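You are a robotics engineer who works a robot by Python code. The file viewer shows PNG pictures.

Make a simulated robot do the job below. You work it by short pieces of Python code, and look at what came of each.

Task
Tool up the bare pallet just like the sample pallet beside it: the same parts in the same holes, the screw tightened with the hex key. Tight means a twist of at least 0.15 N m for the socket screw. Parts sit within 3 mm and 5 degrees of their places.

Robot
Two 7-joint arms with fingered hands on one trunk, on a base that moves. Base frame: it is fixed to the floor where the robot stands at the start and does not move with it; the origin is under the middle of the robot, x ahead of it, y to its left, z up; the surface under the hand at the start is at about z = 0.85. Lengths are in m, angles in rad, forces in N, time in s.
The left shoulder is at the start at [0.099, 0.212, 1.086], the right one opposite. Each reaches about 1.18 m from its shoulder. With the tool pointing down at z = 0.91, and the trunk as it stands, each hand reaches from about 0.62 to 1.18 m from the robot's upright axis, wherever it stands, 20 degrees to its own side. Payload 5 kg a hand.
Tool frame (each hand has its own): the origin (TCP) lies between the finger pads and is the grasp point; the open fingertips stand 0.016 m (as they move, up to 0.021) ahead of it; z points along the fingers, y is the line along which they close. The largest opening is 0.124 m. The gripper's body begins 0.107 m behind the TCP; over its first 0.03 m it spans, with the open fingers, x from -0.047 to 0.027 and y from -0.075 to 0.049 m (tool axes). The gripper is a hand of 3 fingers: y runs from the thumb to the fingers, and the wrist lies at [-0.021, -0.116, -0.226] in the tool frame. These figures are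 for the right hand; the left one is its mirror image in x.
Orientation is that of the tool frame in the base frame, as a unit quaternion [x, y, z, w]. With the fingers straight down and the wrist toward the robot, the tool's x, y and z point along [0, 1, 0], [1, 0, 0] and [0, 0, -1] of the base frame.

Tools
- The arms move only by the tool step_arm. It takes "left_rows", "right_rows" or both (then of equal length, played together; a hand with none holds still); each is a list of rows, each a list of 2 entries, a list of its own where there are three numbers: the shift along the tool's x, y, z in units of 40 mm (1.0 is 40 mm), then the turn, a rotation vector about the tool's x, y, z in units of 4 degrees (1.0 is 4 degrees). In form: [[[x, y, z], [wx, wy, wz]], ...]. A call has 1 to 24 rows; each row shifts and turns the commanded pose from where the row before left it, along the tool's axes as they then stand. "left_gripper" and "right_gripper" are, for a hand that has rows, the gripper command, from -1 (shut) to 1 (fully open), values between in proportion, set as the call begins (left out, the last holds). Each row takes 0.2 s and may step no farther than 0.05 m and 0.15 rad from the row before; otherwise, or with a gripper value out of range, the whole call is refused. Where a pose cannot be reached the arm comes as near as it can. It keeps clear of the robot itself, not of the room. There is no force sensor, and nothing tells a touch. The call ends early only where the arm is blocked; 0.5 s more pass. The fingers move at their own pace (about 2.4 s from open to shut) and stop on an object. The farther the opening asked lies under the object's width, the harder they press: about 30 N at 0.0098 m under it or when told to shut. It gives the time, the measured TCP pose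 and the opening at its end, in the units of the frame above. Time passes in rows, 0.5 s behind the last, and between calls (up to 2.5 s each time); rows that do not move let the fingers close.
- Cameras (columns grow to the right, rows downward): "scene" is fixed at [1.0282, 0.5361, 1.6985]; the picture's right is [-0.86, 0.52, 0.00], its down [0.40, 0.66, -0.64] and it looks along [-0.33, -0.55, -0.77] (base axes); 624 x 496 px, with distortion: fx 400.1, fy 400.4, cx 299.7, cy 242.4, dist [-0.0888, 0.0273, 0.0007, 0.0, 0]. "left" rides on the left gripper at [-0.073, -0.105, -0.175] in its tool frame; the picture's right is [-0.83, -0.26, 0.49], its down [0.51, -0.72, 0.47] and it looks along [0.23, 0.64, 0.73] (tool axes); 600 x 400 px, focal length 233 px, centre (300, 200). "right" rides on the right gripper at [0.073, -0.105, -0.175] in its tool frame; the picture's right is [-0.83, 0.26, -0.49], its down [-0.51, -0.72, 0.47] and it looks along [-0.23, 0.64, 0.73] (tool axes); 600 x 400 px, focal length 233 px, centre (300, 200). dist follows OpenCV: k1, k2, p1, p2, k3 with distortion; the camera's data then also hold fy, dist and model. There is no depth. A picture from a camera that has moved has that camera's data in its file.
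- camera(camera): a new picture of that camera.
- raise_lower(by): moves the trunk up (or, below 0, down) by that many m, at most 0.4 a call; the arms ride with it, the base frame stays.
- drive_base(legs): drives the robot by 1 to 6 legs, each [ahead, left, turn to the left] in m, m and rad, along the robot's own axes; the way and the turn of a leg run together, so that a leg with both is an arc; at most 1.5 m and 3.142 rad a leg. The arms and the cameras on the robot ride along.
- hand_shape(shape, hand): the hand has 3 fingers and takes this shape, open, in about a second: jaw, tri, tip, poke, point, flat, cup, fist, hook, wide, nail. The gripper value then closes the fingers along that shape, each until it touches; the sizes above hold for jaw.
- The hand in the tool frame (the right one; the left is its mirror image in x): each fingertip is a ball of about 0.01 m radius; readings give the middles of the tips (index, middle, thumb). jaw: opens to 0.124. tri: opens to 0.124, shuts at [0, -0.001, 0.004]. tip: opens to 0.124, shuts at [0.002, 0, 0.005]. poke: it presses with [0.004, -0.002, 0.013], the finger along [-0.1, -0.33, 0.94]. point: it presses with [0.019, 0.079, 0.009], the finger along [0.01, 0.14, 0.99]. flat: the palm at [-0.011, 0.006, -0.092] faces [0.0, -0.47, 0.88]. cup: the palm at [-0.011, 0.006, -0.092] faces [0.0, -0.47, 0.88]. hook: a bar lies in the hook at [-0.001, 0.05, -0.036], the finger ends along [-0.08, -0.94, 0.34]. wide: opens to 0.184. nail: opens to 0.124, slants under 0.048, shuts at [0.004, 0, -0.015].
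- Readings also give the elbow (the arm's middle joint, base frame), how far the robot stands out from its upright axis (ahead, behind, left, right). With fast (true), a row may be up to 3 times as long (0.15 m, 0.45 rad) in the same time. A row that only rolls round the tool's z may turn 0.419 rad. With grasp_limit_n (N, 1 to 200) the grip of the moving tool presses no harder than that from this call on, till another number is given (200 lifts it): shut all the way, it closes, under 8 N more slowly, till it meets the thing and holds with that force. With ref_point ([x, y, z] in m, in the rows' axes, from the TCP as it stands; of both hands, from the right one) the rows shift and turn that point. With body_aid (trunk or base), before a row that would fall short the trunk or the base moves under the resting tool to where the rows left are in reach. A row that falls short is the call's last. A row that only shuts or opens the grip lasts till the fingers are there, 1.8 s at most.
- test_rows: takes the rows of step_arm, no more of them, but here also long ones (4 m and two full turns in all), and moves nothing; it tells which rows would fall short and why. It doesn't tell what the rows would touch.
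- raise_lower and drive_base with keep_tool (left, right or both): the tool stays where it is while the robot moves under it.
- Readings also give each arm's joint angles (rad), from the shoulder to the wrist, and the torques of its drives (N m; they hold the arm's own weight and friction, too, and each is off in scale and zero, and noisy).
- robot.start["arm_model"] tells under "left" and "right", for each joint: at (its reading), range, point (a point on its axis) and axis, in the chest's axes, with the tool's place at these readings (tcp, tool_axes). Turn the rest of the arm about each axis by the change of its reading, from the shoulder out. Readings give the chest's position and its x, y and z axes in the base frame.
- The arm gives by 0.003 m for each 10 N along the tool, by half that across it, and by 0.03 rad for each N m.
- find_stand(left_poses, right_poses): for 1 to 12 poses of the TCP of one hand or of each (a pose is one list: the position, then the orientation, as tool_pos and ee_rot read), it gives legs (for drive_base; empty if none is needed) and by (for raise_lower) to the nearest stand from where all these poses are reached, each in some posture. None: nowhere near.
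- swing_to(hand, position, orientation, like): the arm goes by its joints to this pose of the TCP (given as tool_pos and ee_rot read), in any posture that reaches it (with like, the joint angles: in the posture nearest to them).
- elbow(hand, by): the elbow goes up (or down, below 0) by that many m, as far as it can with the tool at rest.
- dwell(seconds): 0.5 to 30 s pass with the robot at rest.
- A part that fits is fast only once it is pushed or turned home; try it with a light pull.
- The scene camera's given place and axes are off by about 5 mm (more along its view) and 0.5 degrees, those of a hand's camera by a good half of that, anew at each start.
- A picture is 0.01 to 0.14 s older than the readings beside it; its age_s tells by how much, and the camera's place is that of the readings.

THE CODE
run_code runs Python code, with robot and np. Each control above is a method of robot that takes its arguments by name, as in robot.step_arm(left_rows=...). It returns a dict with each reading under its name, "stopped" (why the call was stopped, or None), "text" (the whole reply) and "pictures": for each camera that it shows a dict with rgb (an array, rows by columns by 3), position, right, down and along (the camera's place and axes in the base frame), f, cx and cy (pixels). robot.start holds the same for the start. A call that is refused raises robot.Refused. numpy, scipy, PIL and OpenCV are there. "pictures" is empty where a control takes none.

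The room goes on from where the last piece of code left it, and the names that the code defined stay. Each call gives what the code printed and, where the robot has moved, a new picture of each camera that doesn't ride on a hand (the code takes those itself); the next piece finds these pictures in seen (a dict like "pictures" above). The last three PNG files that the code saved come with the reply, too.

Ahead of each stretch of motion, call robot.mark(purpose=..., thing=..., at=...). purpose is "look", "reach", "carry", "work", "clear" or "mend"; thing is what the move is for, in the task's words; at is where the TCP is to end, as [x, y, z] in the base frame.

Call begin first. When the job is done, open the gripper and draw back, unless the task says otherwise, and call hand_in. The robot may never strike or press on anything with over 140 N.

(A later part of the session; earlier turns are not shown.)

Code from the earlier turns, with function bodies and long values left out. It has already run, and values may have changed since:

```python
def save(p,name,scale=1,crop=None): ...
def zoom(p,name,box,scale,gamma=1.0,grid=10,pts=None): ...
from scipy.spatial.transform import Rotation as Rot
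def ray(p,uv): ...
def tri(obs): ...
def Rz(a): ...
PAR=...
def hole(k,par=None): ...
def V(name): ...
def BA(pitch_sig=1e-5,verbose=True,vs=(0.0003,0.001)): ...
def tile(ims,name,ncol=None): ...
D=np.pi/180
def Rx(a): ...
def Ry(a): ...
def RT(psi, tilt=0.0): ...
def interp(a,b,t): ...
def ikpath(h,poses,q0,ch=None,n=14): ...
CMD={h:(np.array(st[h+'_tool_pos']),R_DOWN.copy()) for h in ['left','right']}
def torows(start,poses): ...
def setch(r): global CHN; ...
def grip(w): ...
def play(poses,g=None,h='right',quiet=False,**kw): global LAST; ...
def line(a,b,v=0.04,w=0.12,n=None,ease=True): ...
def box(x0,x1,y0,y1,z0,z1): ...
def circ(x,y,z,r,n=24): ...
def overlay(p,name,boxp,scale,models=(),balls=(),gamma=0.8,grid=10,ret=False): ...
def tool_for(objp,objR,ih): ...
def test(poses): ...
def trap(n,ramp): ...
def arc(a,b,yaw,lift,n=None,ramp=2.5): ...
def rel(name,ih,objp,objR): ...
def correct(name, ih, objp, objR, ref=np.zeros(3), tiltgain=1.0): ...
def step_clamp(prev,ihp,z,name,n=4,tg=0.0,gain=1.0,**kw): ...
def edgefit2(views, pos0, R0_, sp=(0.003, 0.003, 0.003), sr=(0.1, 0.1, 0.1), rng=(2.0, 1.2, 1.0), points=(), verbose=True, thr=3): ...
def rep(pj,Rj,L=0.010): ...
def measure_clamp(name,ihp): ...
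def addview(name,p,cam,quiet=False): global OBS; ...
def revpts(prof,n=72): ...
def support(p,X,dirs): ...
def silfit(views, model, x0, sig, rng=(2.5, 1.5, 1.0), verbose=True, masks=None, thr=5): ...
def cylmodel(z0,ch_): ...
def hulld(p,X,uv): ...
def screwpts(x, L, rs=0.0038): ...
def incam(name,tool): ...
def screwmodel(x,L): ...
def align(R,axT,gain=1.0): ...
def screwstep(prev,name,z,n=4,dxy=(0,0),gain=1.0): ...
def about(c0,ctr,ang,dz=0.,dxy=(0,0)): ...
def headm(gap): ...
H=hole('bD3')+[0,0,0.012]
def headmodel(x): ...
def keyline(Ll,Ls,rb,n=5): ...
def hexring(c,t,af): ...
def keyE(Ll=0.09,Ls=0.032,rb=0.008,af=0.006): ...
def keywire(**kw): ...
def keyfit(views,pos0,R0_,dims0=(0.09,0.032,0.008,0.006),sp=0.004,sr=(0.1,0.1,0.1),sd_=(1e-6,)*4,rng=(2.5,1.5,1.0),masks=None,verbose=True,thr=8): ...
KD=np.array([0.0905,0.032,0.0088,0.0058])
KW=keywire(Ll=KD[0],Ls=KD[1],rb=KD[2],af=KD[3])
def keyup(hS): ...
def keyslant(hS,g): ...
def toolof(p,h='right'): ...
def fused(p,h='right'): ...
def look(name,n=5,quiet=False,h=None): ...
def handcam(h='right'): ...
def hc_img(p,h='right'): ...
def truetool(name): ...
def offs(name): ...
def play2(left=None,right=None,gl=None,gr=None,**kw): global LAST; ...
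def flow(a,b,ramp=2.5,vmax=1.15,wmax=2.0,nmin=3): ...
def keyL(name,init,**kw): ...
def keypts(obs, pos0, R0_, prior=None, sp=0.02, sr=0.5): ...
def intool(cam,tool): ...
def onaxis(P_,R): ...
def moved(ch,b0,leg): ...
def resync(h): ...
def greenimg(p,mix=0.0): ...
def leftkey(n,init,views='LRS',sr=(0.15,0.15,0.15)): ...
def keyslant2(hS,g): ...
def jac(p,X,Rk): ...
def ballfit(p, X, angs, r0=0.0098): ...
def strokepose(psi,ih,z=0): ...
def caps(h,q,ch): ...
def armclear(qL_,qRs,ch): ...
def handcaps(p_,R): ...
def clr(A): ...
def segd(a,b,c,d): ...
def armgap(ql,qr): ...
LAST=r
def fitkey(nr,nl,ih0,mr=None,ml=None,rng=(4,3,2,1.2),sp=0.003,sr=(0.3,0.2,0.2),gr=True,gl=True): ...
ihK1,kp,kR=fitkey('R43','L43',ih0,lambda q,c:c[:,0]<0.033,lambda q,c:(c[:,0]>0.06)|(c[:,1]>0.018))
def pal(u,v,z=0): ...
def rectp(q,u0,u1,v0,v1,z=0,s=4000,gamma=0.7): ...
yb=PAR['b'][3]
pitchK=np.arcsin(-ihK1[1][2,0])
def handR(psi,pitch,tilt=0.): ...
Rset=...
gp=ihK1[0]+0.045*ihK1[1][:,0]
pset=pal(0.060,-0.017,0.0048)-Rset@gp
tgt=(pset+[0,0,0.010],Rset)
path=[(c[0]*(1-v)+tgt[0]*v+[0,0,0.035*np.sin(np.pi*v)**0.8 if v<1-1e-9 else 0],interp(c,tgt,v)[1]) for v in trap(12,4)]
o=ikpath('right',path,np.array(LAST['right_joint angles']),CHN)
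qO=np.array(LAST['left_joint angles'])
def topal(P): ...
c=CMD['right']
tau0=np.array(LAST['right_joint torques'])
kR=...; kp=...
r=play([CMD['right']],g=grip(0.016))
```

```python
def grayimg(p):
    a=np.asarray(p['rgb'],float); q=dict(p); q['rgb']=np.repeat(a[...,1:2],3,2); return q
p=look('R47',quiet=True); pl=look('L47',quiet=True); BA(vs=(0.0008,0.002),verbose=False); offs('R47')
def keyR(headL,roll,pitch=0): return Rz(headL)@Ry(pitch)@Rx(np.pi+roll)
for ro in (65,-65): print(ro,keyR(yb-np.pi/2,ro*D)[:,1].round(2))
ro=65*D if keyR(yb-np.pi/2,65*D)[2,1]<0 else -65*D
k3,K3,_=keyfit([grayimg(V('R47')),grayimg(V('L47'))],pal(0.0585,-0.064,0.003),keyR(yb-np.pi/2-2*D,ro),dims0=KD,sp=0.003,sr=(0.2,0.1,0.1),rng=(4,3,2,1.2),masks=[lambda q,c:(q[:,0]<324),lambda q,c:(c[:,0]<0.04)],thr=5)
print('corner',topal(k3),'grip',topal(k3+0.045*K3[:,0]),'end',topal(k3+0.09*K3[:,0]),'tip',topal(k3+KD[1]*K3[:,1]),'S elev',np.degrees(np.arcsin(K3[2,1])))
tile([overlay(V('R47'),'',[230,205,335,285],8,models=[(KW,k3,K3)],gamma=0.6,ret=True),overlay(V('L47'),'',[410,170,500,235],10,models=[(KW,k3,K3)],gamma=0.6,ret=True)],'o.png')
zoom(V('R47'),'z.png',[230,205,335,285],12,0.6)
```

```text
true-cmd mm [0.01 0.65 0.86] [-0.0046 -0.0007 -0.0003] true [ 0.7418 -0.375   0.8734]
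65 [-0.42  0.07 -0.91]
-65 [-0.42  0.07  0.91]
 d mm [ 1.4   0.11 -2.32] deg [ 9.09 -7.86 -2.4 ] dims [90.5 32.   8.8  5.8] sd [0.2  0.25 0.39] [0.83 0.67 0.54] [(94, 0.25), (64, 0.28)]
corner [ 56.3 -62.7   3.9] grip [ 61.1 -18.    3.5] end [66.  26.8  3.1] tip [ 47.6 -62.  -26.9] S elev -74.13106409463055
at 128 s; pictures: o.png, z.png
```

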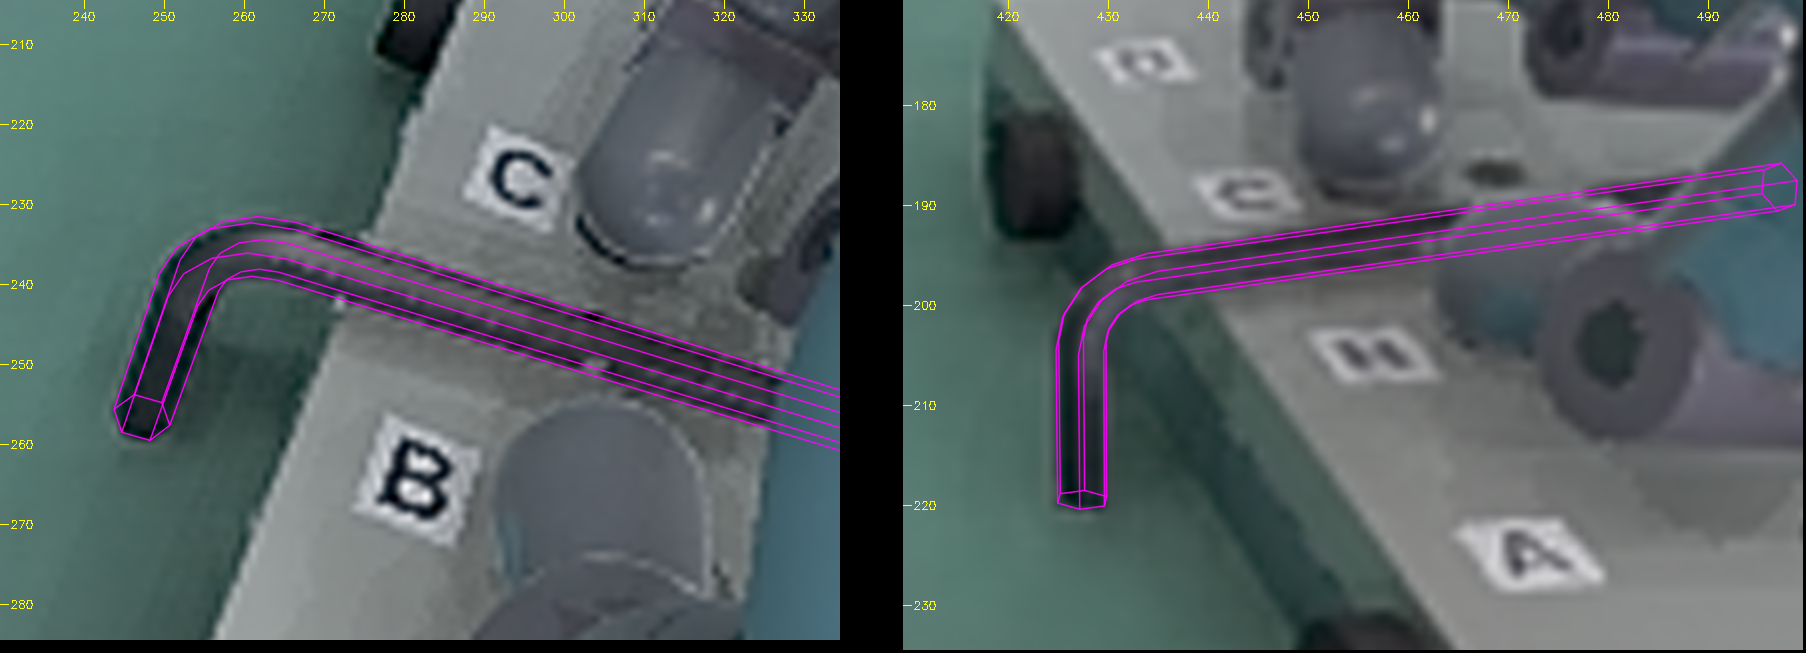

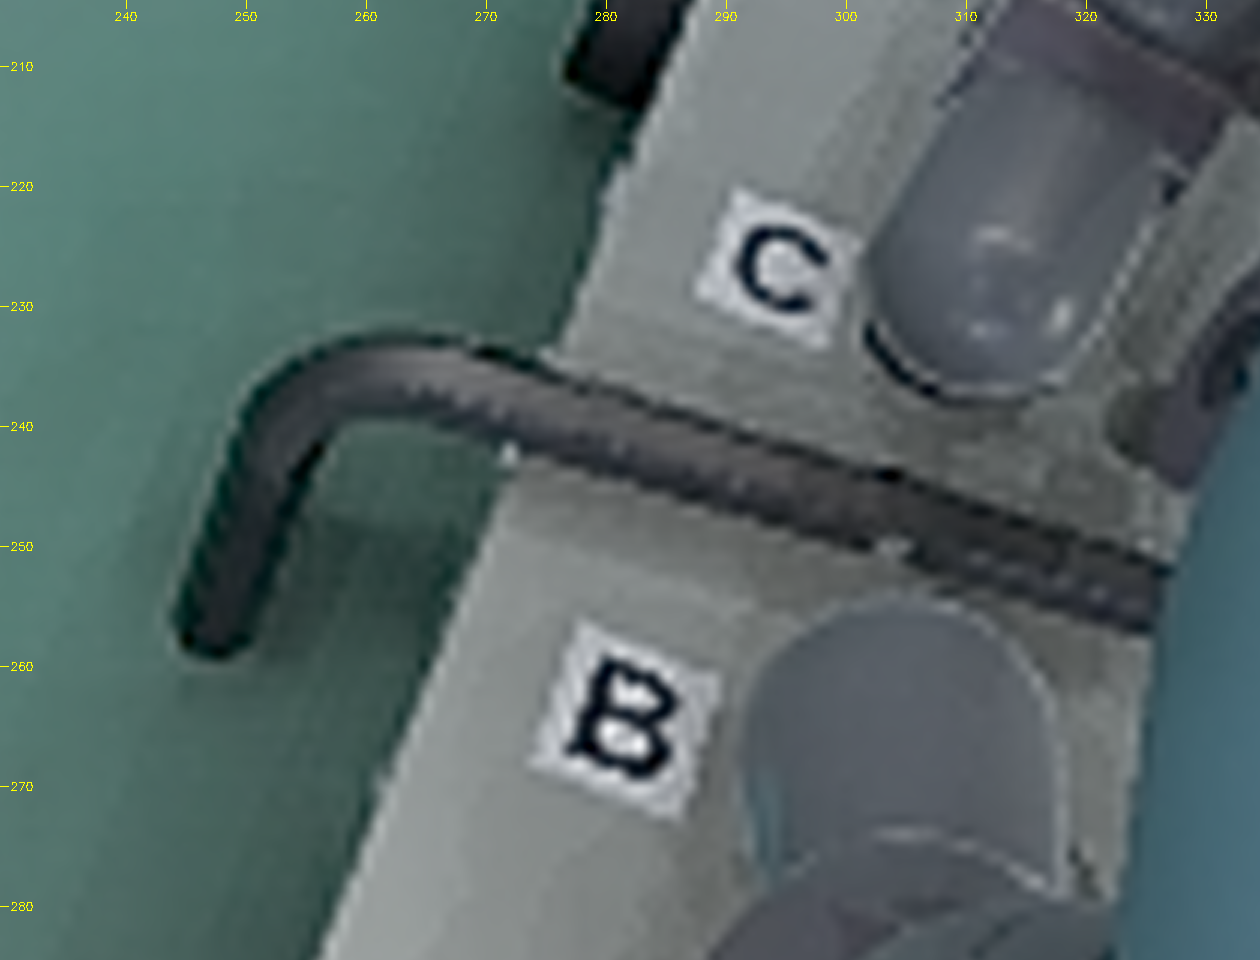

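```python
hL=np.arctan2(K3[1,0],K3[0,0]); print((hL-(yb-np.pi/2))/D)
Rp2=handR(hL+np.pi/2,4*D,-4*D)
g3=k3+0.045*K3[:,0]; g3[2]=PAR['b'][2]
nailpt=np.array([0.004,-0.0003,-0.0036])
pp2=g3-Rp2@nailpt+[0,0,-0.0042]-offs('R47')*[1,1,0]
c=CMD['right']; print(c[0],pp2)
tau0=np.array(LAST['right_joint torques'])
path=[interp(c,(pp2+[0,0,0.0045],Rp2),v) for v in (0.3,0.75,1)]; path=[(p_+[0,0,dz],R_) for (p_,R_),dz in zip(path,(0.0008,0.001,0))]+[(pp2+[0,0,0.002],Rp2),(pp2,Rp2)]
robot.mark(purpose='reach',thing='hex key',at=[float(x) for x in pp2])
r=play(path)
print('dtau',(np.array(r['right_joint torques'])-tau0).round(2))
p=look('R48'); pl=look('L48'); BA(vs=(0.0008,0.002),verbose=False); offs('R48')
tp,tR=truetool('R48'); print('rod in tool',(tR.T@(k3+0.045*K3[:,0]-tp)*1000).round(1),tR.T@K3[:,0])
tile([overlay(V('R48'),'',[230,195,335,285],8,models=[(KW,k3,K3)],gamma=0.6,ret=True),overlay(V('L48'),'',[410,170,500,235],10,models=[(KW,k3,K3)],gamma=0.6,ret=True)],'o.png')
```

```text
6.194946528486499
true-cmd mm [0.01 0.65 0.86] [-0.0046 -0.0007 -0.0003] true [ 0.7418 -0.375   0.8734]
[ 0.7418 -0.3756  0.8725] [ 0.7405 -0.377   0.8691]
t 129.2 pos [ 0.7395 -0.377   0.8724] err mm [-1.   0.   3.3] rot err [ 0.0001 -0.0068  0.003 ] w 0.0166
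  q [2.126, 1.129, -2.155, 1.815, 1.115, -0.614, 0.826] tau [27.28, -4.17, 15.98, 0.98, 0.11, 0.34, -0.2] tips [[0.0045, 0.0167, -0.0164], [-0.0137, -0.0039, -0.0568], [0.0016, -0.0185, -0.0171]]
dtau [-2.04 -3.51 -2.5  -0.09  0.45 -0.27 -0.02]
R48 7 bA1 bA2 bA3 bB3 bB4 bB5 bC4 r 0.004
L48 4 bA2 bB2 bB3 bC4 r 0.0038
true-cmd mm [0.5  0.23 3.47] [-0.0003 -0.0074  0.0023] true [ 0.741  -0.3768  0.8726]
rod in tool [ 4.7 -1.  -7.7] [-0.9981 -0.0017 -0.0613]
at 129 s; pictures: scene, o.png
```

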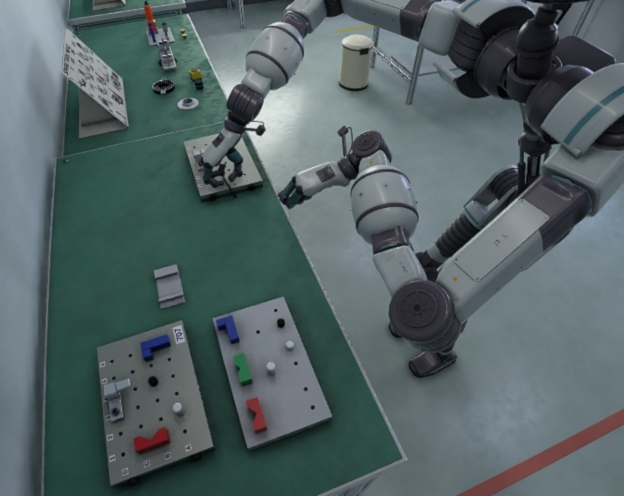

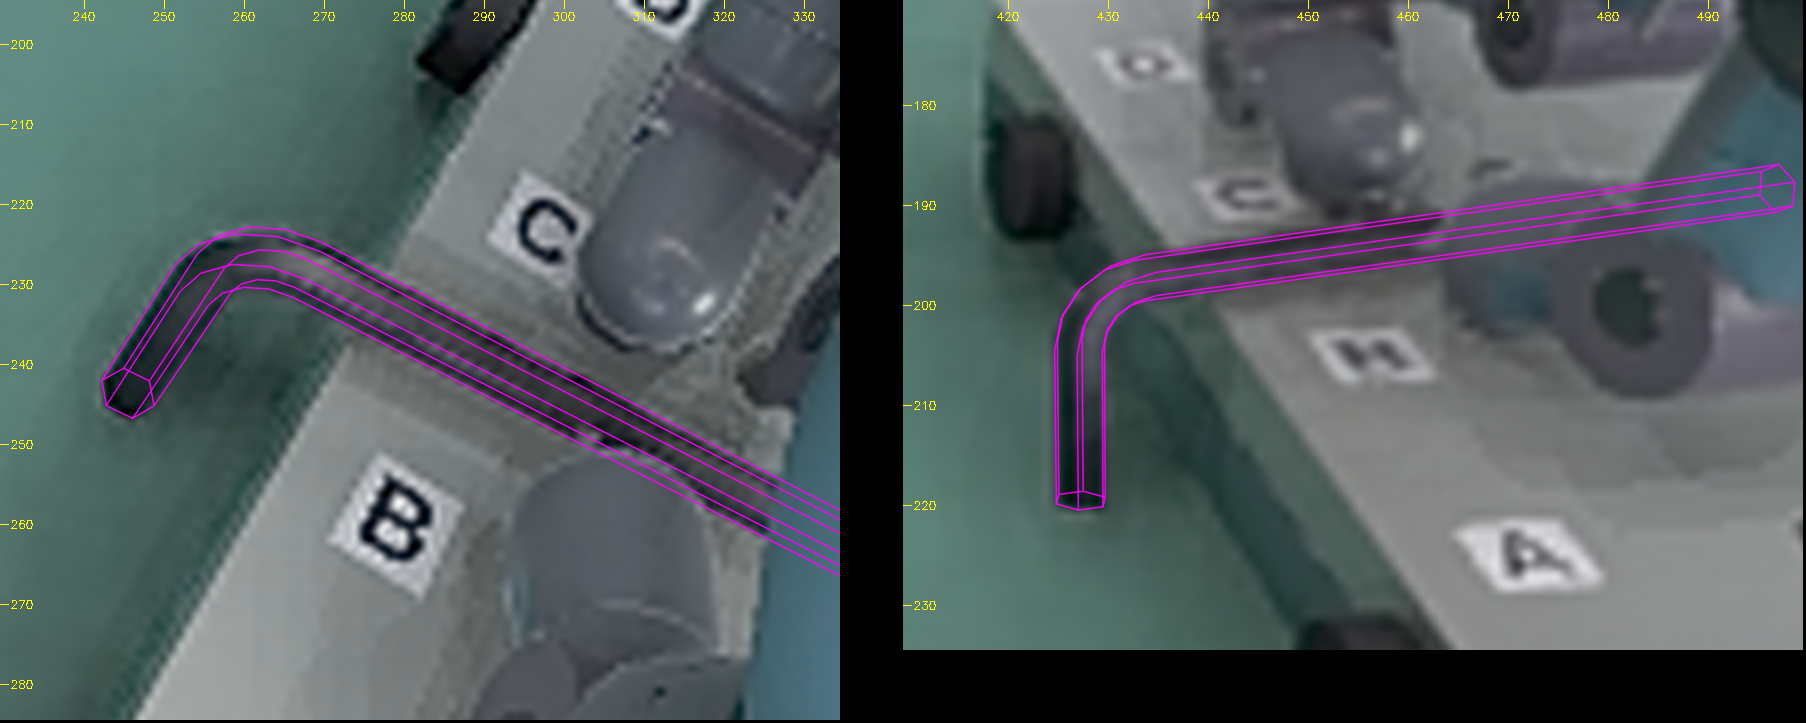

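```python
r=play([CMD['right']],g=-1,grasp_limit_n=5)
p=look('R49',quiet=True); pl=look('L49',quiet=True); BA(vs=(0.0008,0.002),verbose=False); offs('R49')
k4,K4,_=keyfit([grayimg(V('R49')),grayimg(V('L49'))],k3,K3,dims0=KD,sp=0.003,sr=(0.2,0.1,0.1),rng=(4,3,2,1.2),masks=[lambda q,c:(c[:,0]<0.033),lambda q,c:(c[:,0]<0.033)],thr=5)
print('corner',topal(k4),'grip',topal(k4+0.045*K4[:,0]),'end',topal(k4+0.09*K4[:,0]),'tip',topal(k4+KD[1]*K4[:,1]),'S elev',np.degrees(np.arcsin(K4[2,1])))
tile([overlay(V('R49'),'',[230,195,335,285],8,models=[(KW,k4,K4)],gamma=0.6,ret=True),overlay(V('L49'),'',[410,170,500,235],10,models=[(KW,k4,K4)],gamma=0.6,ret=True)],'o.png')
```

```text
t 130.5 pos [ 0.74   -0.3767  0.872 ] err mm [-0.5  0.3  2.9] rot err [ 0.0002 -0.0069  0.0058] w 0.0026
  q [2.126, 1.129, -2.155, 1.815, 1.117, -0.614, 0.826] tau [26.69, -3.52, 15.06, 0.65, 0.06, -0.09, -0.28] tips [[0.0062, 0.0099, -0.016], [-0.0121, -0.0049, -0.0602], [0.0037, -0.0109, -0.0172]]
true-cmd mm [0.89 0.55 3.25] [ 0.001  -0.0072  0.0025] true [ 0.7414 -0.3765  0.8724]
 d mm [-0.14  0.27 -0.92] deg [-19.42 -13.78   1.28] dims [90.5 32.   8.8  5.8] sd [0.2  0.34 0.69] [1.8  1.5  0.78] [(50, 0.4), (53, 0.39)]
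corner [ 55.4 -62.8   3.8] grip [ 69.2 -20.4  -2.1] end [83.1 22.1 -8. ] tip [ 37.  -60.4 -22.4] S elev -54.746407135290376
at 131 s; pictures: scene, o.png
```

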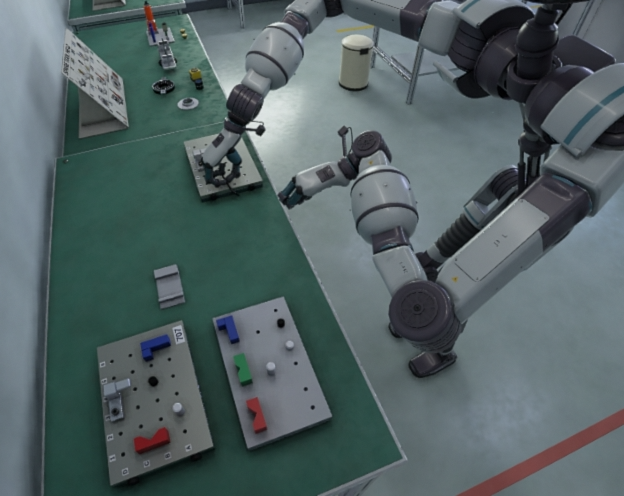

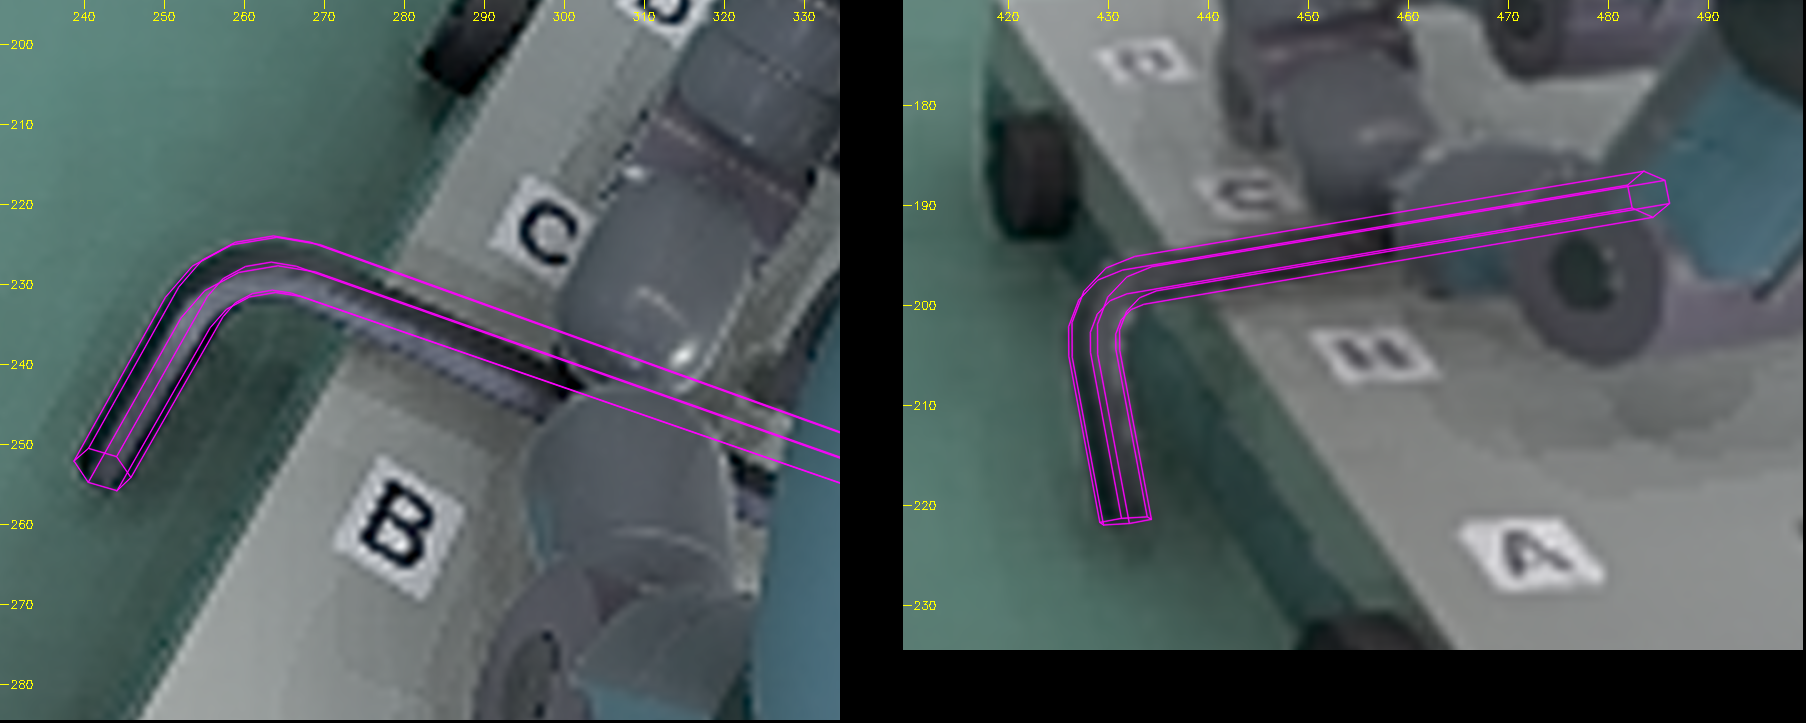

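```python
robot.mark(purpose='carry',thing='hex key',at=[0.78,-0.44,0.93])
c=CMD['right']
r=play([(c[0]+[0,0,z],c[1]) for z in (0.002,0.004,0.007,0.012,0.019,0.027,0.034,0.038)])
p=look('R50',quiet=True); pl=look('L50',quiet=True); BA(vs=(0.0008,0.002),verbose=False); offs('R50')
def ihmodel(roll,pitch,yaw=0,g=(0.004,-0.0006,-0.0077),d=0.045):
    R=Rot.from_rotvec([0,-pitch,0]).as_matrix()@Rz(np.pi+yaw)@Rx(roll); return np.array(g)-d*R[:,0],R
print(ihmodel(55*D,8*D))
ihK3,kp,kR=fitkey('R50','L50',ihmodel(55*D,8*D,d=0.0455),lambda q,c:c[:,0]<0.033,lambda q,c:(c[:,0]<0.033),rng=(4,3,2,1.2),sp=0.002,sr=(0.2,0.1,0.1),gr=True,gl=True)
tile([overlay(V('R50'),'',[230,195,335,285],8,models=[(KW,kp,kR)],gamma=0.6,ret=True),overlay(V('L50'),'',[420,145,510,210],10,models=[(KW,kp,kR)],gamma=0.6,ret=True)],'o.png')
```

```text
t 132.5 pos [ 0.7389 -0.3762  0.9079] err mm [-1.6  0.8  0.8] rot err [-0.0026 -0.004   0.006 ] w 0.0002
  q [2.171, 1.155, -2.128, 1.847, 1.175, -0.679, 0.777] tau [32.15, -5.31, 20.71, -0.1, -0.24, 0.94, -0.09] tips [[0.0063, 0.0094, -0.0149], [-0.0127, -0.004, -0.0687], [0.0037, -0.0109, -0.0172]]
true-cmd mm [-0.73  0.49  1.03] [-0.0016 -0.0031  0.0019] true [ 0.7398 -0.3765  0.9082]
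(array([ 0.0486, -0.0006, -0.0014]), array([[-0.9903, -0.114 , -0.0798],
       [ 0.    , -0.5736,  0.8192],
       [-0.1392,  0.8112,  0.568 ]]))
 d mm [0.43 3.23 0.87] deg [ 2.58  0.51 -3.75] dims [90.5 32.   8.8  5.8] sd [0.25 0.36 0.86] [1.78 2.44 0.76] [(46, 0.2), (24, 0.35)]
ih [48.2 -1.7  1.7] L [-0.98   0.029 -0.198] S [-0.182 -0.535  0.825] at45 [ 4.1 -0.4 -7.2] tip [ 42.4 -18.9  28.1]
at 133 s; pictures: scene, o.png
```

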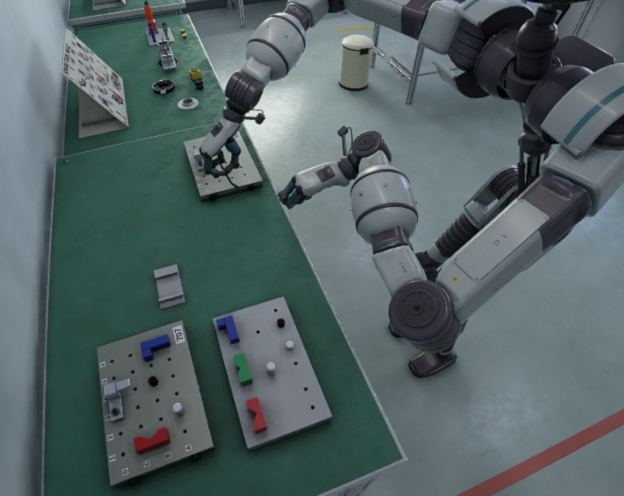

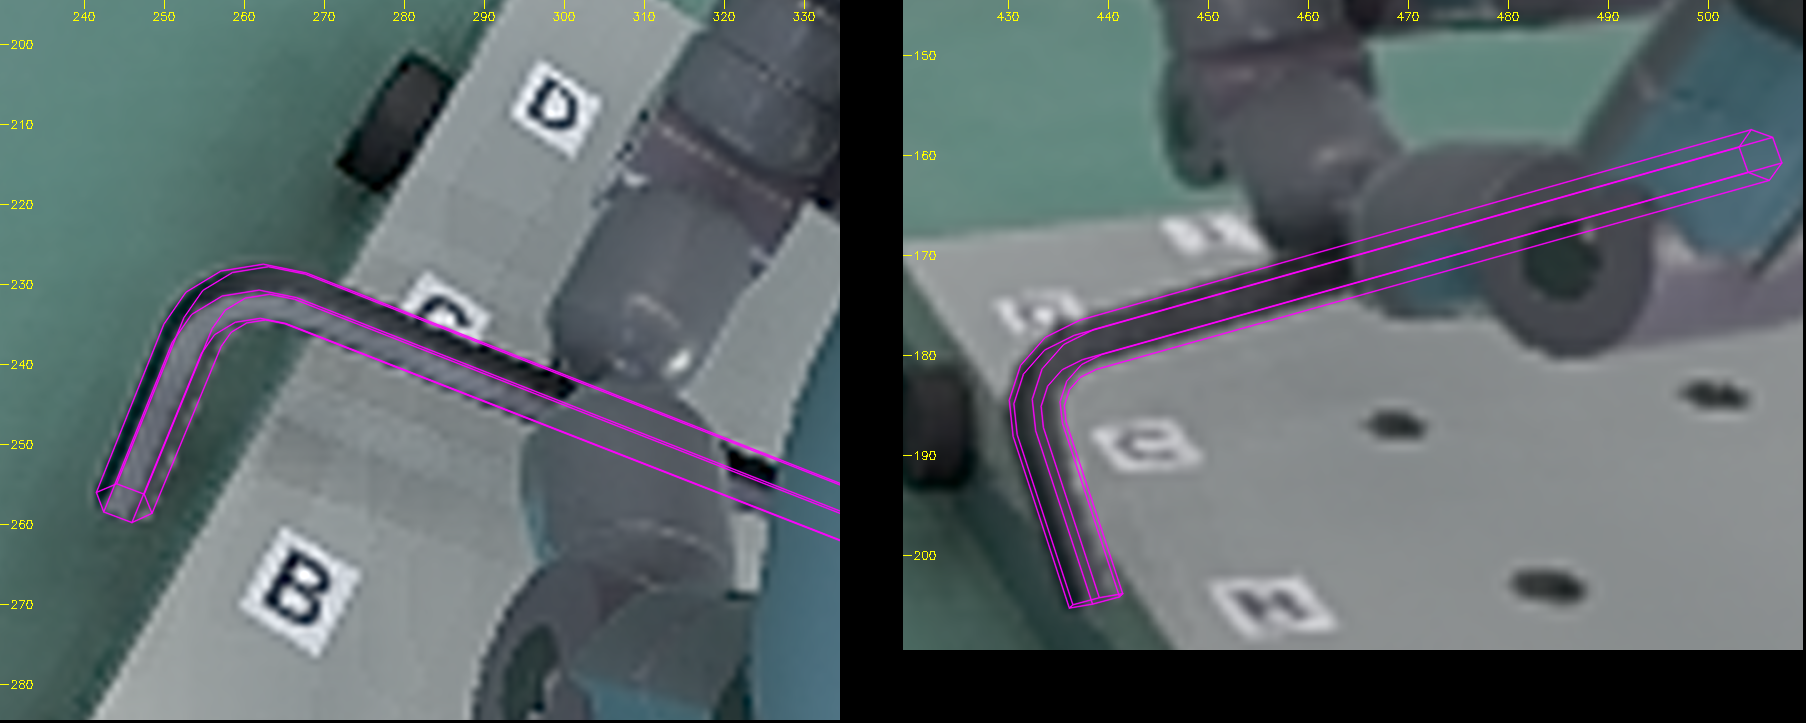

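```python
tile([overlay(V('R50'),'',[270,170,390,330],6,gamma=0.6,ret=True),overlay(V('L50'),'',[430,100,550,200],8,gamma=0.6,ret=True)],'o.png')
tile([overlay(V('R43'),'',[270,170,390,330],6,gamma=0.6,ret=True),overlay(V('L43'),'',[280,115,360,180],12,gamma=0.6,ret=True)],'o2.png')
```

```text
at 133 s; pictures: o.png, o2.png
```

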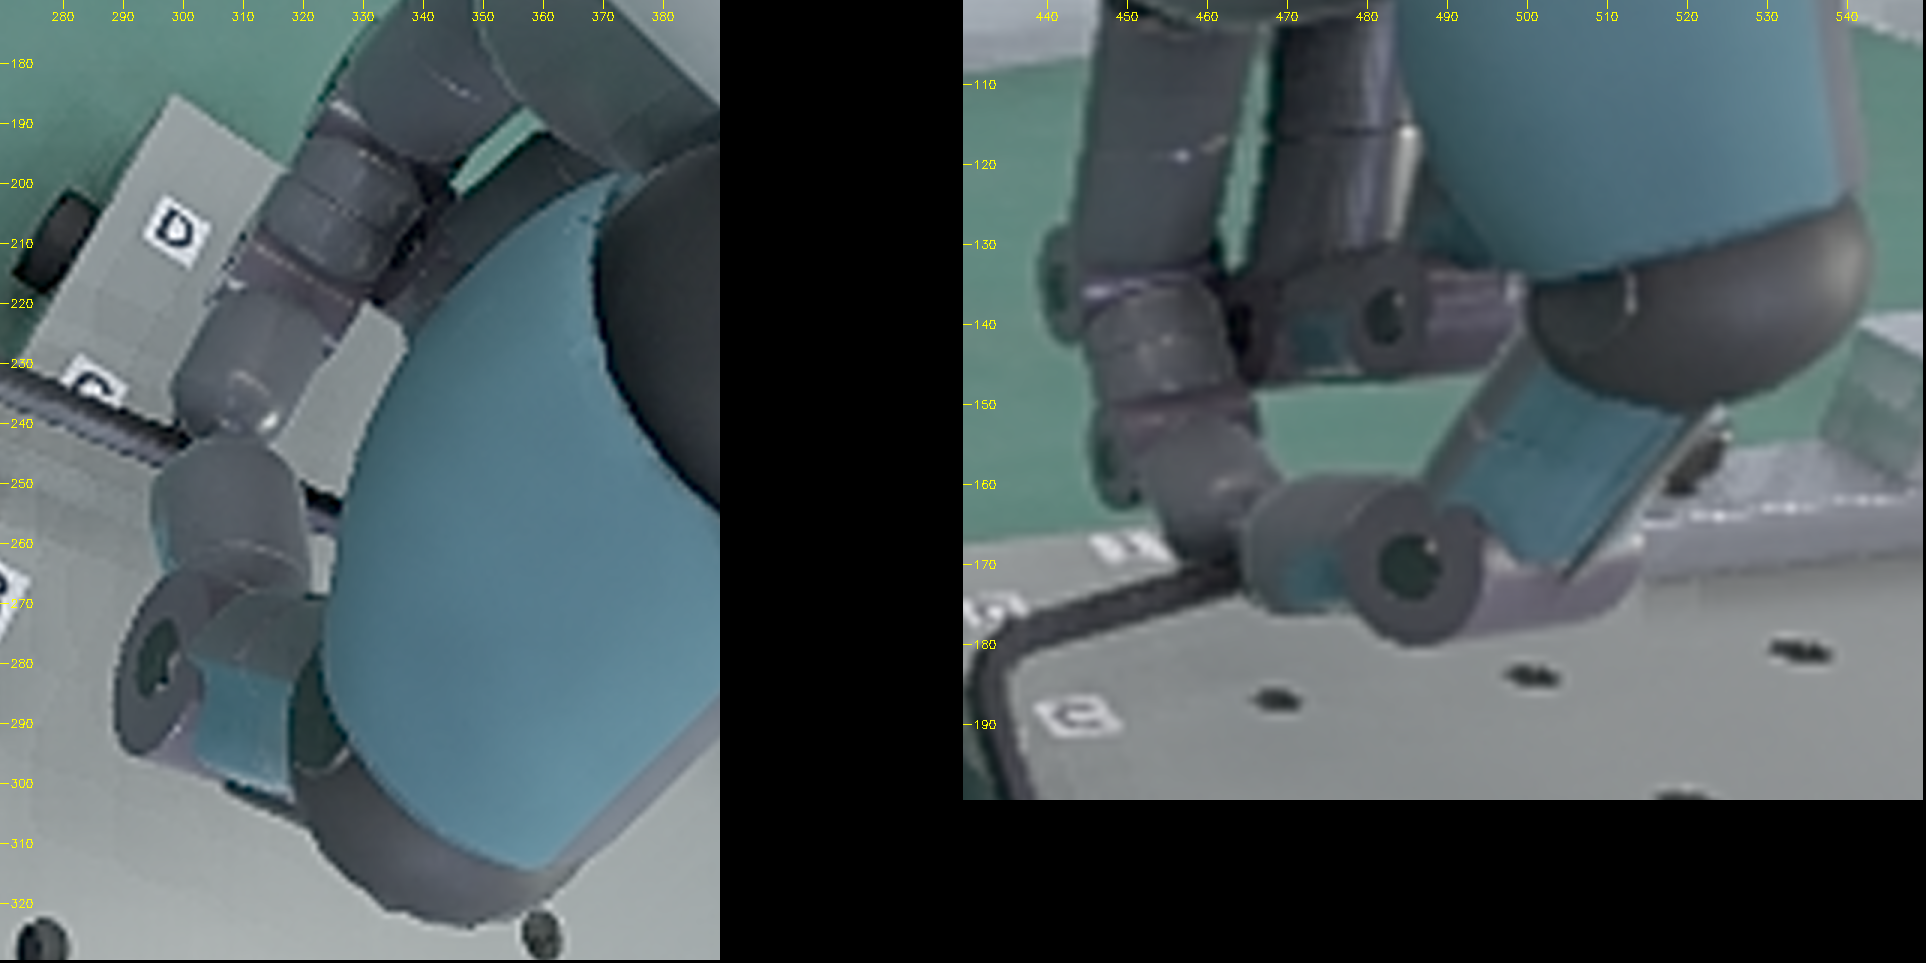

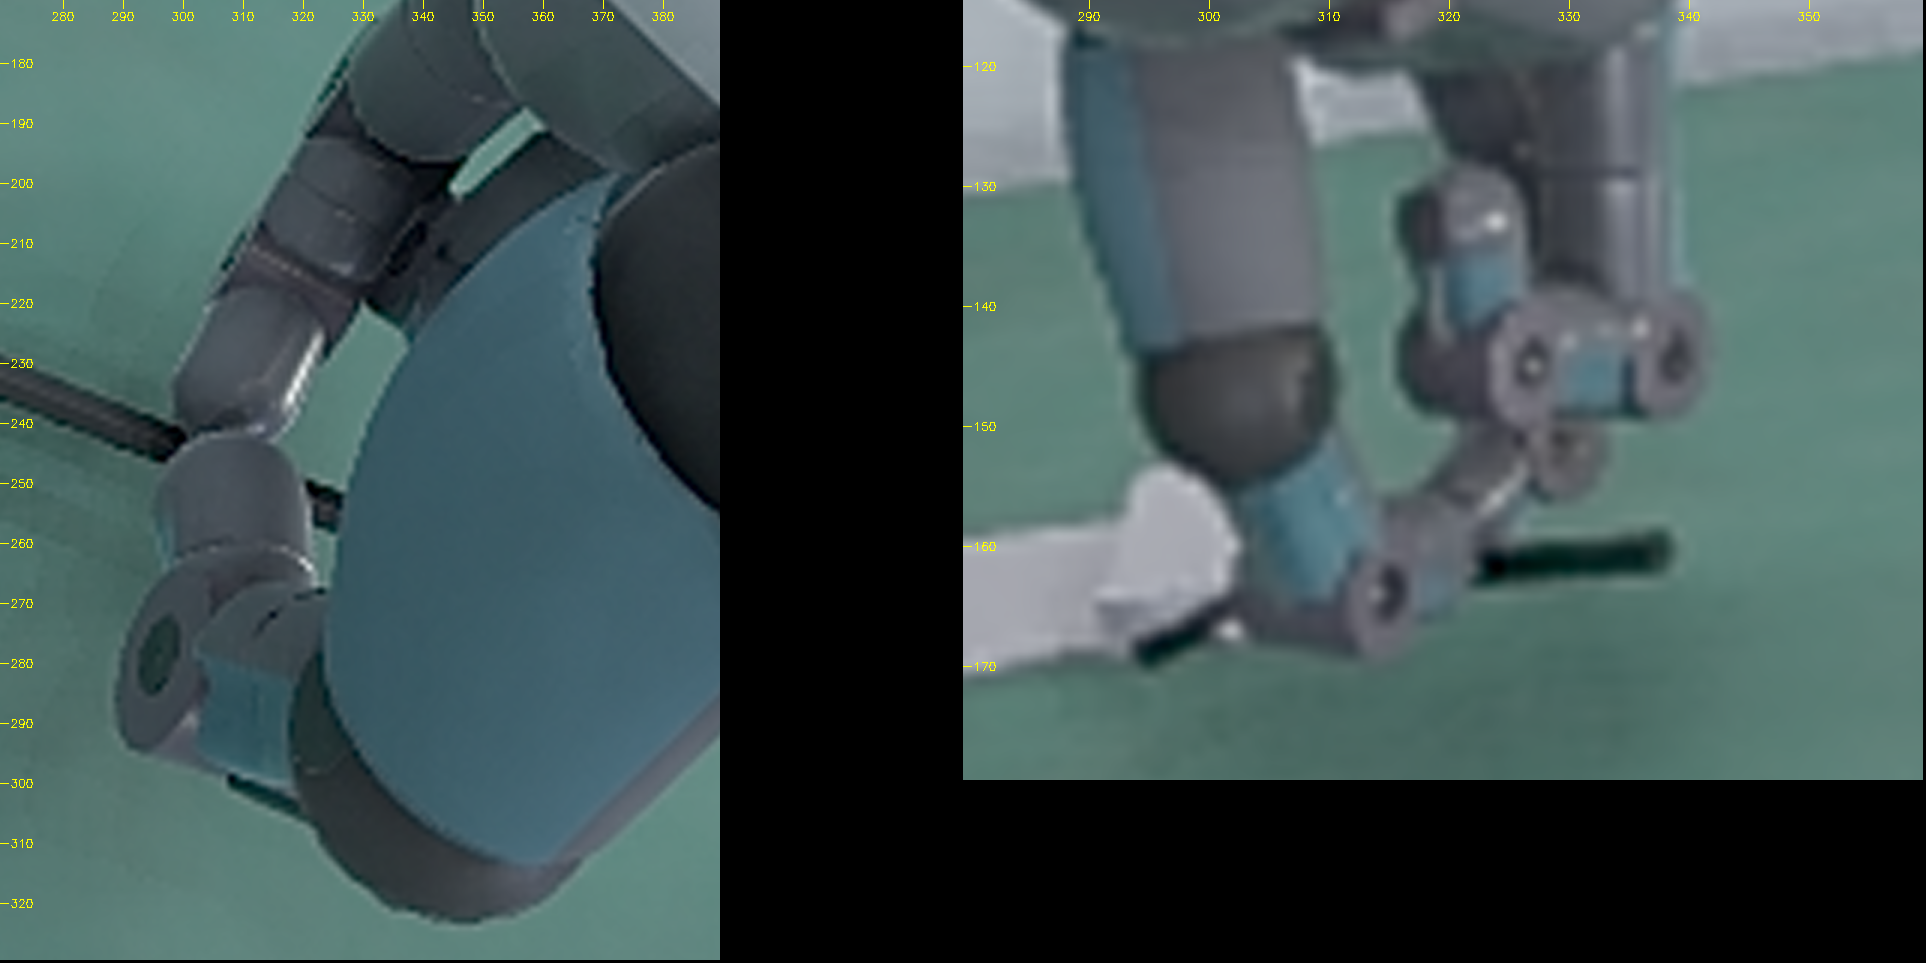

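```python
cR=handcam('right'); c50=intool(V('L50'),truetool('R50')); c43=intool(V('L43'),truetool('R43'))
def T_(*o): X,e=tri([(c,np.array(u,float)) for c,u in o]); print((X*1000).round(1),e); return X
thP=T_((cR,(295.8,278.5)),(c50,(485.3,170.3)))
thM=T_((cR,(342,295)),(c50,(522,137)),(c43,(302.5,147)))
def onx(c,uv,x): d=ray(c,np.array(uv,float))[0]; X=c['position']+d*(x-c['position'][0])/d[0]; print((X*1000).round(1)); return X
for x in (-0.012,-0.018): onx(c43,(314.7,163.8),x)
midP=onx(c43,(338.7,144.3),-0.025); midD=onx(c43,(327,145),-0.024); onx(c50,(482.3,138.5),-0.002)
idxD=onx(c43,(329.5,152),-0.002); onx(c50,(448,156),0.018); onx(c50,(441.5,135),0.022)
```

```text
[ 10.9 -37.6 -23.8] [array([0.07, 0.11]), array([-0.1, -0. ])]
[ -4.6 -49.7 -62.1] [array([ 1.79, -0.32]), array([-0.7 , -0.11]), array([-0.33,  0.54])]
[-12.  -32.9 -22.5]
[-18.  -39.5 -26.8]
[-25.   32.9 -35. ]
[-24.   -3.1 -48.9]
[ -2.   -3.1 -48.6]
[ -2.   30.  -16.8]
[ 18.   22.8 -20.5]
[ 22.   40.1 -44.7]
at 133 s; pictures: none, as the robot has not moved
```

```python
HS=np.array([[0.009,-0.038,-0.024,.012],[-0.015,-0.038,-0.025,.012],[-0.005,-0.05,-0.062,.021],[0.016,0.026,-0.02,.01],[-0.001,0.028,-0.02,.01],[0.02,0.042,-0.044,.012],[-0.025,0.035,-0.038,.012],[-0.003,0.037,-0.04,.012],[0.0063,0.0094,-0.0149,0.011],[0.0037,-0.011,-0.017,0.012],[0,0.05,-0.09,0.025],[0.073,-0.105,-0.175,0.03]])
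BOX=[((-0.045,-0.046,-0.03),(0.15,0.25,0)),((0.108,0.066,0),(0.132,0.134,0.012)),((0.108,0.110,0),(0.132,0.134,0.036)),((0.080,0.113,0.024),(0.108,0.131,0.035)),((0.1135,0.0735,0),(0.1265,0.0865,0.0245))]
def handclear(p,R,extra=()):
    P_=HS[:,:3]@R.T+p; d=(P_-hole('bA1'))@Rz(yb)*[1,-1,1]; best=(9,)
    for bi,(a,b) in enumerate(list(BOX)+list(extra)):
        g=np.linalg.norm(np.maximum(0,np.maximum(np.array(a)-d,d-np.array(b))),axis=1)-HS[:,3]; i=g.argmin()
        if g[i]<best[0]: best=(round(float(g[i]),4),int(i),bi)
    return best
def keyup(psi,lean=0.):  # key frame with S down; psi ~ heading of tool y; lean>0: tip toward the thumb side
    return Rz(psi)@Ry(lean)@np.array([[0,0,1.],[-1,0,0],[0,-1,0]])
print(keyup(0).round(2),np.linalg.det(keyup(0)),keyup(0,0.2)[:,1])
def rolled(ih,a): return (ih[0],ih[1]@Rx(a))
def keypose(tip,psi,lean,ih):
    K=keyup(psi,lean); return tool_for(np.asarray(tip)-KD[1]*K[:,1],K,ih)
qR=np.array(LAST['right_joint angles']); qO=np.array(LAST['left_joint angles'])
for hn,psi in (('bB1',-10),('bB1',-40),('bC1',-40),('bC1',-60),('bC2',-70),('bD1',40),('bD1',70)):
    h_=hole(hn); psi*=D
    a0=keypose(h_+[0,0,0.005],psi,7*D,ihK3)
    seq=[keypose(h_+[0,0,-0.008],psi,8*D,rolled(ihK3,a*D)) for a in range(0,61,10)]
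    path=arc(CMD['right'],a0,0,0.01)+seq
    o=ikpath('right',path,qR,CHN)
    print(hn,round(psi/D),'n',len(path)-7,'err',round(max(e for _,e in o),4),'gap',round(min(armgap(qO,q_) for q_,_ in o),3),[handclear(*s_) for s_ in seq[::3]]); print('    ',o[-7][0].round(2),o[-1][0].round(2))
    print('    ',robot.test_rows(right_rows=torows(CMD['right'],path[-24:]))['text'][:60].replace('\n',' '))
```

```text
[[ 0.  0.  1.]
 [-1.  0.  0.]
 [ 0. -1.  0.]] 1.0 [-0.1987  0.     -0.9801]
bB1 -10 n 6 err 0.0 gap 0.152 [(0.0084, 1, 0), (0.0197, 8, 0), (0.0066, 4, 0)]
     [ 1.47  1.41 -1.56  1.93  0.   -0.34  1.69] [ 1.84  1.06 -1.69  1.44  1.66 -1.25  0.46]
     every row is in reach right fingertips at the last pose, as 
bB1 -40 n 8 err 0.0 gap 0.083 [(0.0084, 1, 0), (0.0197, 8, 0), (0.0016, 10, 3)]
     [ 1.49  1.34 -1.62  2.12 -0.02 -1.07  1.97] [ 1.66  1.18 -1.47  1.62  1.5  -1.26  1.06]
     every row is in reach right fingertips at the last pose, as 
bC1 -40 n 8 err 0.0 gap 0.097 [(0.0084, 1, 0), (0.0131, 6, 3), (-0.0006, 5, 4)]
     [ 1.51  1.28 -1.59  2.03  0.02 -1.05  1.93] [ 1.68  1.1  -1.47  1.5   1.51 -1.27  1.02]
     every row is in reach right fingertips at the last pose, as 
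bC1 -60 n 10 err 0.0 gap 0.044 [(0.0084, 1, 0), (0.0197, 8, 0), (-0.0, 10, 3)]
     [ 1.48  1.15 -1.55  2.06  0.09 -1.5   2.07] [ 1.55  1.15 -1.32  1.63  1.4  -1.3   1.44]
     every row is in reach right fingertips at the last pose, as 
bC2 -70 n 11 err 0.0 gap 0.059 [(0.0084, 1, 0), (0.0147, 5, 3), (-0.0099, 5, 3)]
     [ 1.48  1.13 -1.53  2.02  0.15 -1.63  2.13] [ 1.5   1.2  -1.27  1.64  1.38 -1.3   1.58]
     every row is in reach right fingertips at the last pose, as 
bD1 40 n 9 err 0.0 gap 0.155 [(0.004, 0, 1), (0.0172, 1, 4), (0.0177, 8, 0)]
     [ 1.34  0.96 -1.03  1.11  2.35 -0.99 -1.21] [ 1.75  0.67 -1.46  0.9   1.58 -1.5  -0.55]
     every row is in reach right fingertips at the last pose, as 
bD1 70 n 12 err 0.0 gap 0.136 [(0.0126, 0, 0), (0.0239, 8, 0), (0.0136, 3, 0)]
     [ 1.54  0.61 -1.01  0.49  2.2  -1.67 -1.6 ] [ 1.74  0.61 -1.44  0.93  1.51 -1.57 -0.98]
     every row is in reach right fingertips at the last pose, as
at 133 s; pictures: scene
```

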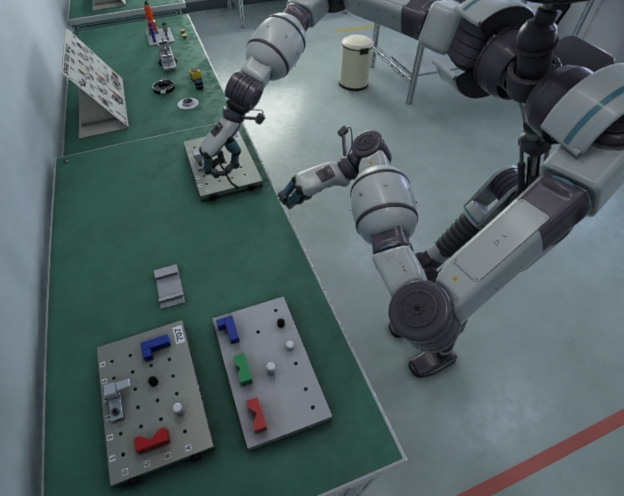

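```python
psiH=60*D; hD1=hole('bD1')
a0=keypose(hD1+[0,0,0.006],psiH,7*D,ihK3)
def tipof(pose,ih): return pose[0]+pose[1]@(ih[0]+KD[1]*ih[1][:,1])
c=CMD['right']; t0=tipof(c,ihK3); t1=tipof(a0,ihK3); print(topal(t0),topal(t1))
rest=Rot.from_matrix((Rz(64*D)@c[1]).T@a0[1]).as_rotvec()
pathH=[]
for v in trap(13,3):
    R_=Rz(64*D*v)@c[1]@Rot.from_rotvec(rest*v**1.6).as_matrix(); s_=np.clip((v-0.05)/0.95,0,1)
    tip_=t0*(1-s_)+t1*s_+[0,0,0.014*np.sin(np.pi*v)**0.5 if v<1-1e-9 else 0]
    pathH.append((tip_-R_@(ihK3[0]+KD[1]*ihK3[1][:,1]),R_))
print(np.linalg.norm(np.array(torows(c,pathH)),axis=2).max(0))
o=ikpath('right',pathH,qR,CHN)
for (q_,e),s_ in zip(o,pathH): print(topal(tipof(s_,ihK3)),q_.round(2),round(e,4),handclear(*s_))
ih117=rolled(ihK3,60*D); print(ih117[1][:,1])
seq=[keypose(hD1+[0,0,-0.008],psiH,8*D,rolled(ihK3,a*D)) for a in range(0,61,10)]
q0=ikpath('right',seq,o[-1][0],CHN)[-1][0]
stp=H+[0,0,0.003]
for rng_ in (range(60,240,15),range(60,-240,-15)):
    sq=[keypose(stp,x*D,0,ih117) for x in rng_]
    for x,(q_,e),s_ in zip(rng_,ikpath('right',sq,q0,CHN,n=25),sq): print(x,q_.round(2),round(e,4),handclear(*s_),round(armgap(qO,q_),3))
```

```text
[ 36.5 -55.4   6.1] [120.  -0.   6.]
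[0.302 1.825]
[ 36.5 -55.4   9.8] [ 2.1   1.16 -2.04  1.83  1.2  -0.7   0.71] 0.0 (0.0371, 8, 0)
[ 38.8 -53.8  13. ] [ 2.04  1.17 -1.96  1.81  1.26 -0.7   0.58] 0.0 (0.0404, 8, 0)
[ 46.4 -48.8  15.9] [ 1.99  1.17 -1.9   1.76  1.38 -0.67  0.38] 0.0 (0.0438, 8, 0)
[ 54.9 -43.2  18. ] [ 1.94  1.16 -1.83  1.7   1.52 -0.65  0.14] 0.0 (0.0465, 8, 0)
[ 63.4 -37.6  19.4] [ 1.88  1.15 -1.76  1.64  1.69 -0.64 -0.12] 0.0 (0.0485, 8, 0)
[ 71.8 -32.   20. ] [ 1.81  1.14 -1.66  1.57  1.87 -0.66 -0.39] 0.0 (0.0492, 9, 0)
[ 80.3 -26.4  20. ] [ 1.72  1.12 -1.56  1.48  2.03 -0.72 -0.65] 0.0 (0.0416, 1, 4)
[ 88.7 -20.8  19.3] [ 1.64  1.08 -1.45  1.38  2.17 -0.81 -0.87] 0.0 (0.0349, 1, 4)
[ 97.2 -15.2  18. ] [ 1.57  1.03 -1.33  1.27  2.27 -0.94 -1.06] 0.0 (0.0289, 1, 4)
[105.6  -9.6  15.8] [ 1.52  0.96 -1.23  1.12  2.33 -1.1  -1.22] 0.0 (0.0267, 1, 4)
[113.2  -4.5  12.9] [ 1.49  0.87 -1.14  0.96  2.35 -1.26 -1.34] 0.0 (0.0255, 0, 4)
[118.   -1.3   9.7] [ 1.48  0.8  -1.07  0.83  2.34 -1.38 -1.41] 0.0 (0.0231, 0, 4)
[120.  -0.   6.] [ 1.47  0.76 -1.01  0.76  2.3  -1.44 -1.44] 0.0 (0.0217, 0, 1)
[-0.1621  0.4635  0.8711]
60 [ 1.74  0.7  -1.35  0.79  1.61 -1.56 -1.06] 0.0 (0.0278, 9, 2) 0.173
75 [ 1.75  0.67 -1.39  0.8   1.61 -1.6  -1.27] 0.0 (0.0348, 9, 2) 0.169
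90 [ 1.77  0.67 -1.43  0.86  1.61 -1.63 -1.47] 0.0 (0.0341, 8, 4) 0.169
105 [ 1.78  0.68 -1.48  0.94  1.61 -1.64 -1.66] 0.0 (0.0337, 8, 4) 0.173
120 [ 1.8   0.71 -1.53  1.05  1.6  -1.65 -1.84] 0.0 (0.0339, 8, 4) 0.179
135 [ 1.82  0.74 -1.58  1.16  1.58 -1.64 -2.02] 0.0 (0.034, 4, 0) 0.187
150 [ 1.84  0.78 -1.62  1.28  1.55 -1.63 -2.2 ] 0.0 (0.034, 4, 0) 0.196
165 [ 1.86  0.83 -1.66  1.39  1.51 -1.62 -2.4 ] 0.0 (0.034, 4, 0) 0.204
180 [ 1.88  0.89 -1.69  1.49  1.47 -1.59 -2.61] 0.0 (0.034, 4, 0) 0.209
195 [ 1.9   0.94 -1.72  1.57  1.42 -1.56 -2.83] 0.0 (0.0339, 8, 4) 0.203
210 [ 1.96  1.   -1.81  1.64  1.39 -1.49 -3.  ] 0.0208 (0.034, 4, 0) 0.204
225 [ 2.15  1.02 -2.07  1.69  1.42 -1.34 -3.  ] 0.0941 (0.0228, 3, 3) 0.211
60 [ 1.74  0.7  -1.35  0.79  1.61 -1.56 -1.06] 0.0 (0.0278, 9, 2) 0.173
45 [ 1.73  0.74 -1.33  0.82  1.62 -1.51 -0.82] 0.0 (0.0216, 9, 2) 0.182
30 [ 1.71  0.8  -1.31  0.89  1.61 -1.46 -0.55] 0.0 (0.016, 9, 2) 0.193
15 [ 1.68  0.87 -1.3   0.98  1.59 -1.4  -0.27] 0.0 (0.0113, 8, 2) 0.204
0 [ 1.65  0.95 -1.29  1.09  1.56 -1.35  0.02] 0.0 (0.0044, 8, 2) 0.215
-15 [ 1.63  1.02 -1.28  1.21  1.51 -1.3   0.34] 0.0 (0.0023, 8, 2) 0.224
-30 [ 1.6   1.08 -1.28  1.32  1.45 -1.27  0.66] 0.0 (0.0002, 4, 2) 0.231
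-45 [ 1.59  1.13 -1.28  1.43  1.38 -1.27  1.  ] 0.0 (0.0006, 4, 2) 0.236
-60 [ 1.57  1.16 -1.28  1.53  1.3  -1.29  1.34] 0.0 (0.001, 4, 3) 0.238
-75 [ 1.56  1.17 -1.28  1.6   1.24 -1.34  1.67] 0.0 (-0.001, 4, 3) 0.239
-90 [ 1.56  1.17 -1.28  1.66  1.19 -1.4   2.  ] 0.0 (0.0017, 4, 3) 0.239
-105 [ 1.55  1.14 -1.28  1.7   1.17 -1.48  2.31] 0.0 (0.004, 3, 3) 0.234
-120 [ 1.55  1.1  -1.27  1.7   1.15 -1.57  2.6 ] 0.0 (0.0119, 3, 3) 0.219
-135 [ 1.53  1.04 -1.23  1.69  1.15 -1.66  2.88] 0.0 (0.0228, 3, 3) 0.208
-150 [ 1.34  0.92 -0.92  1.64  1.04 -1.85  3.  ] 0.0235 (0.034, 4, 0) 0.192
-165 [ 1.12  0.63 -0.45  1.58  0.66 -2.01  3.  ] 0.064 (0.0339, 8, 4) 0.149
-180 [ 1.09  0.35 -0.13  1.5   0.2  -2.01  3.  ] 0.1179 (0.034, 4, 0) 0.093
-195 [ 1.29 -0.24  0.65  1.39 -0.94 -2.01  2.6 ] 0.019 (0.034, 4, 0) -0.099
-210 [ 1.49 -0.34  0.98  1.28 -1.21 -1.89  2.8 ] 0.0 (0.034, 4, 0) -0.089
-225 [ 1.68 -0.35  1.31  1.16 -1.43 -1.75  3.  ] 0.0178 (0.034, 4, 0) -0.029
at 133 s; pictures: none, as the robot has not moved
```

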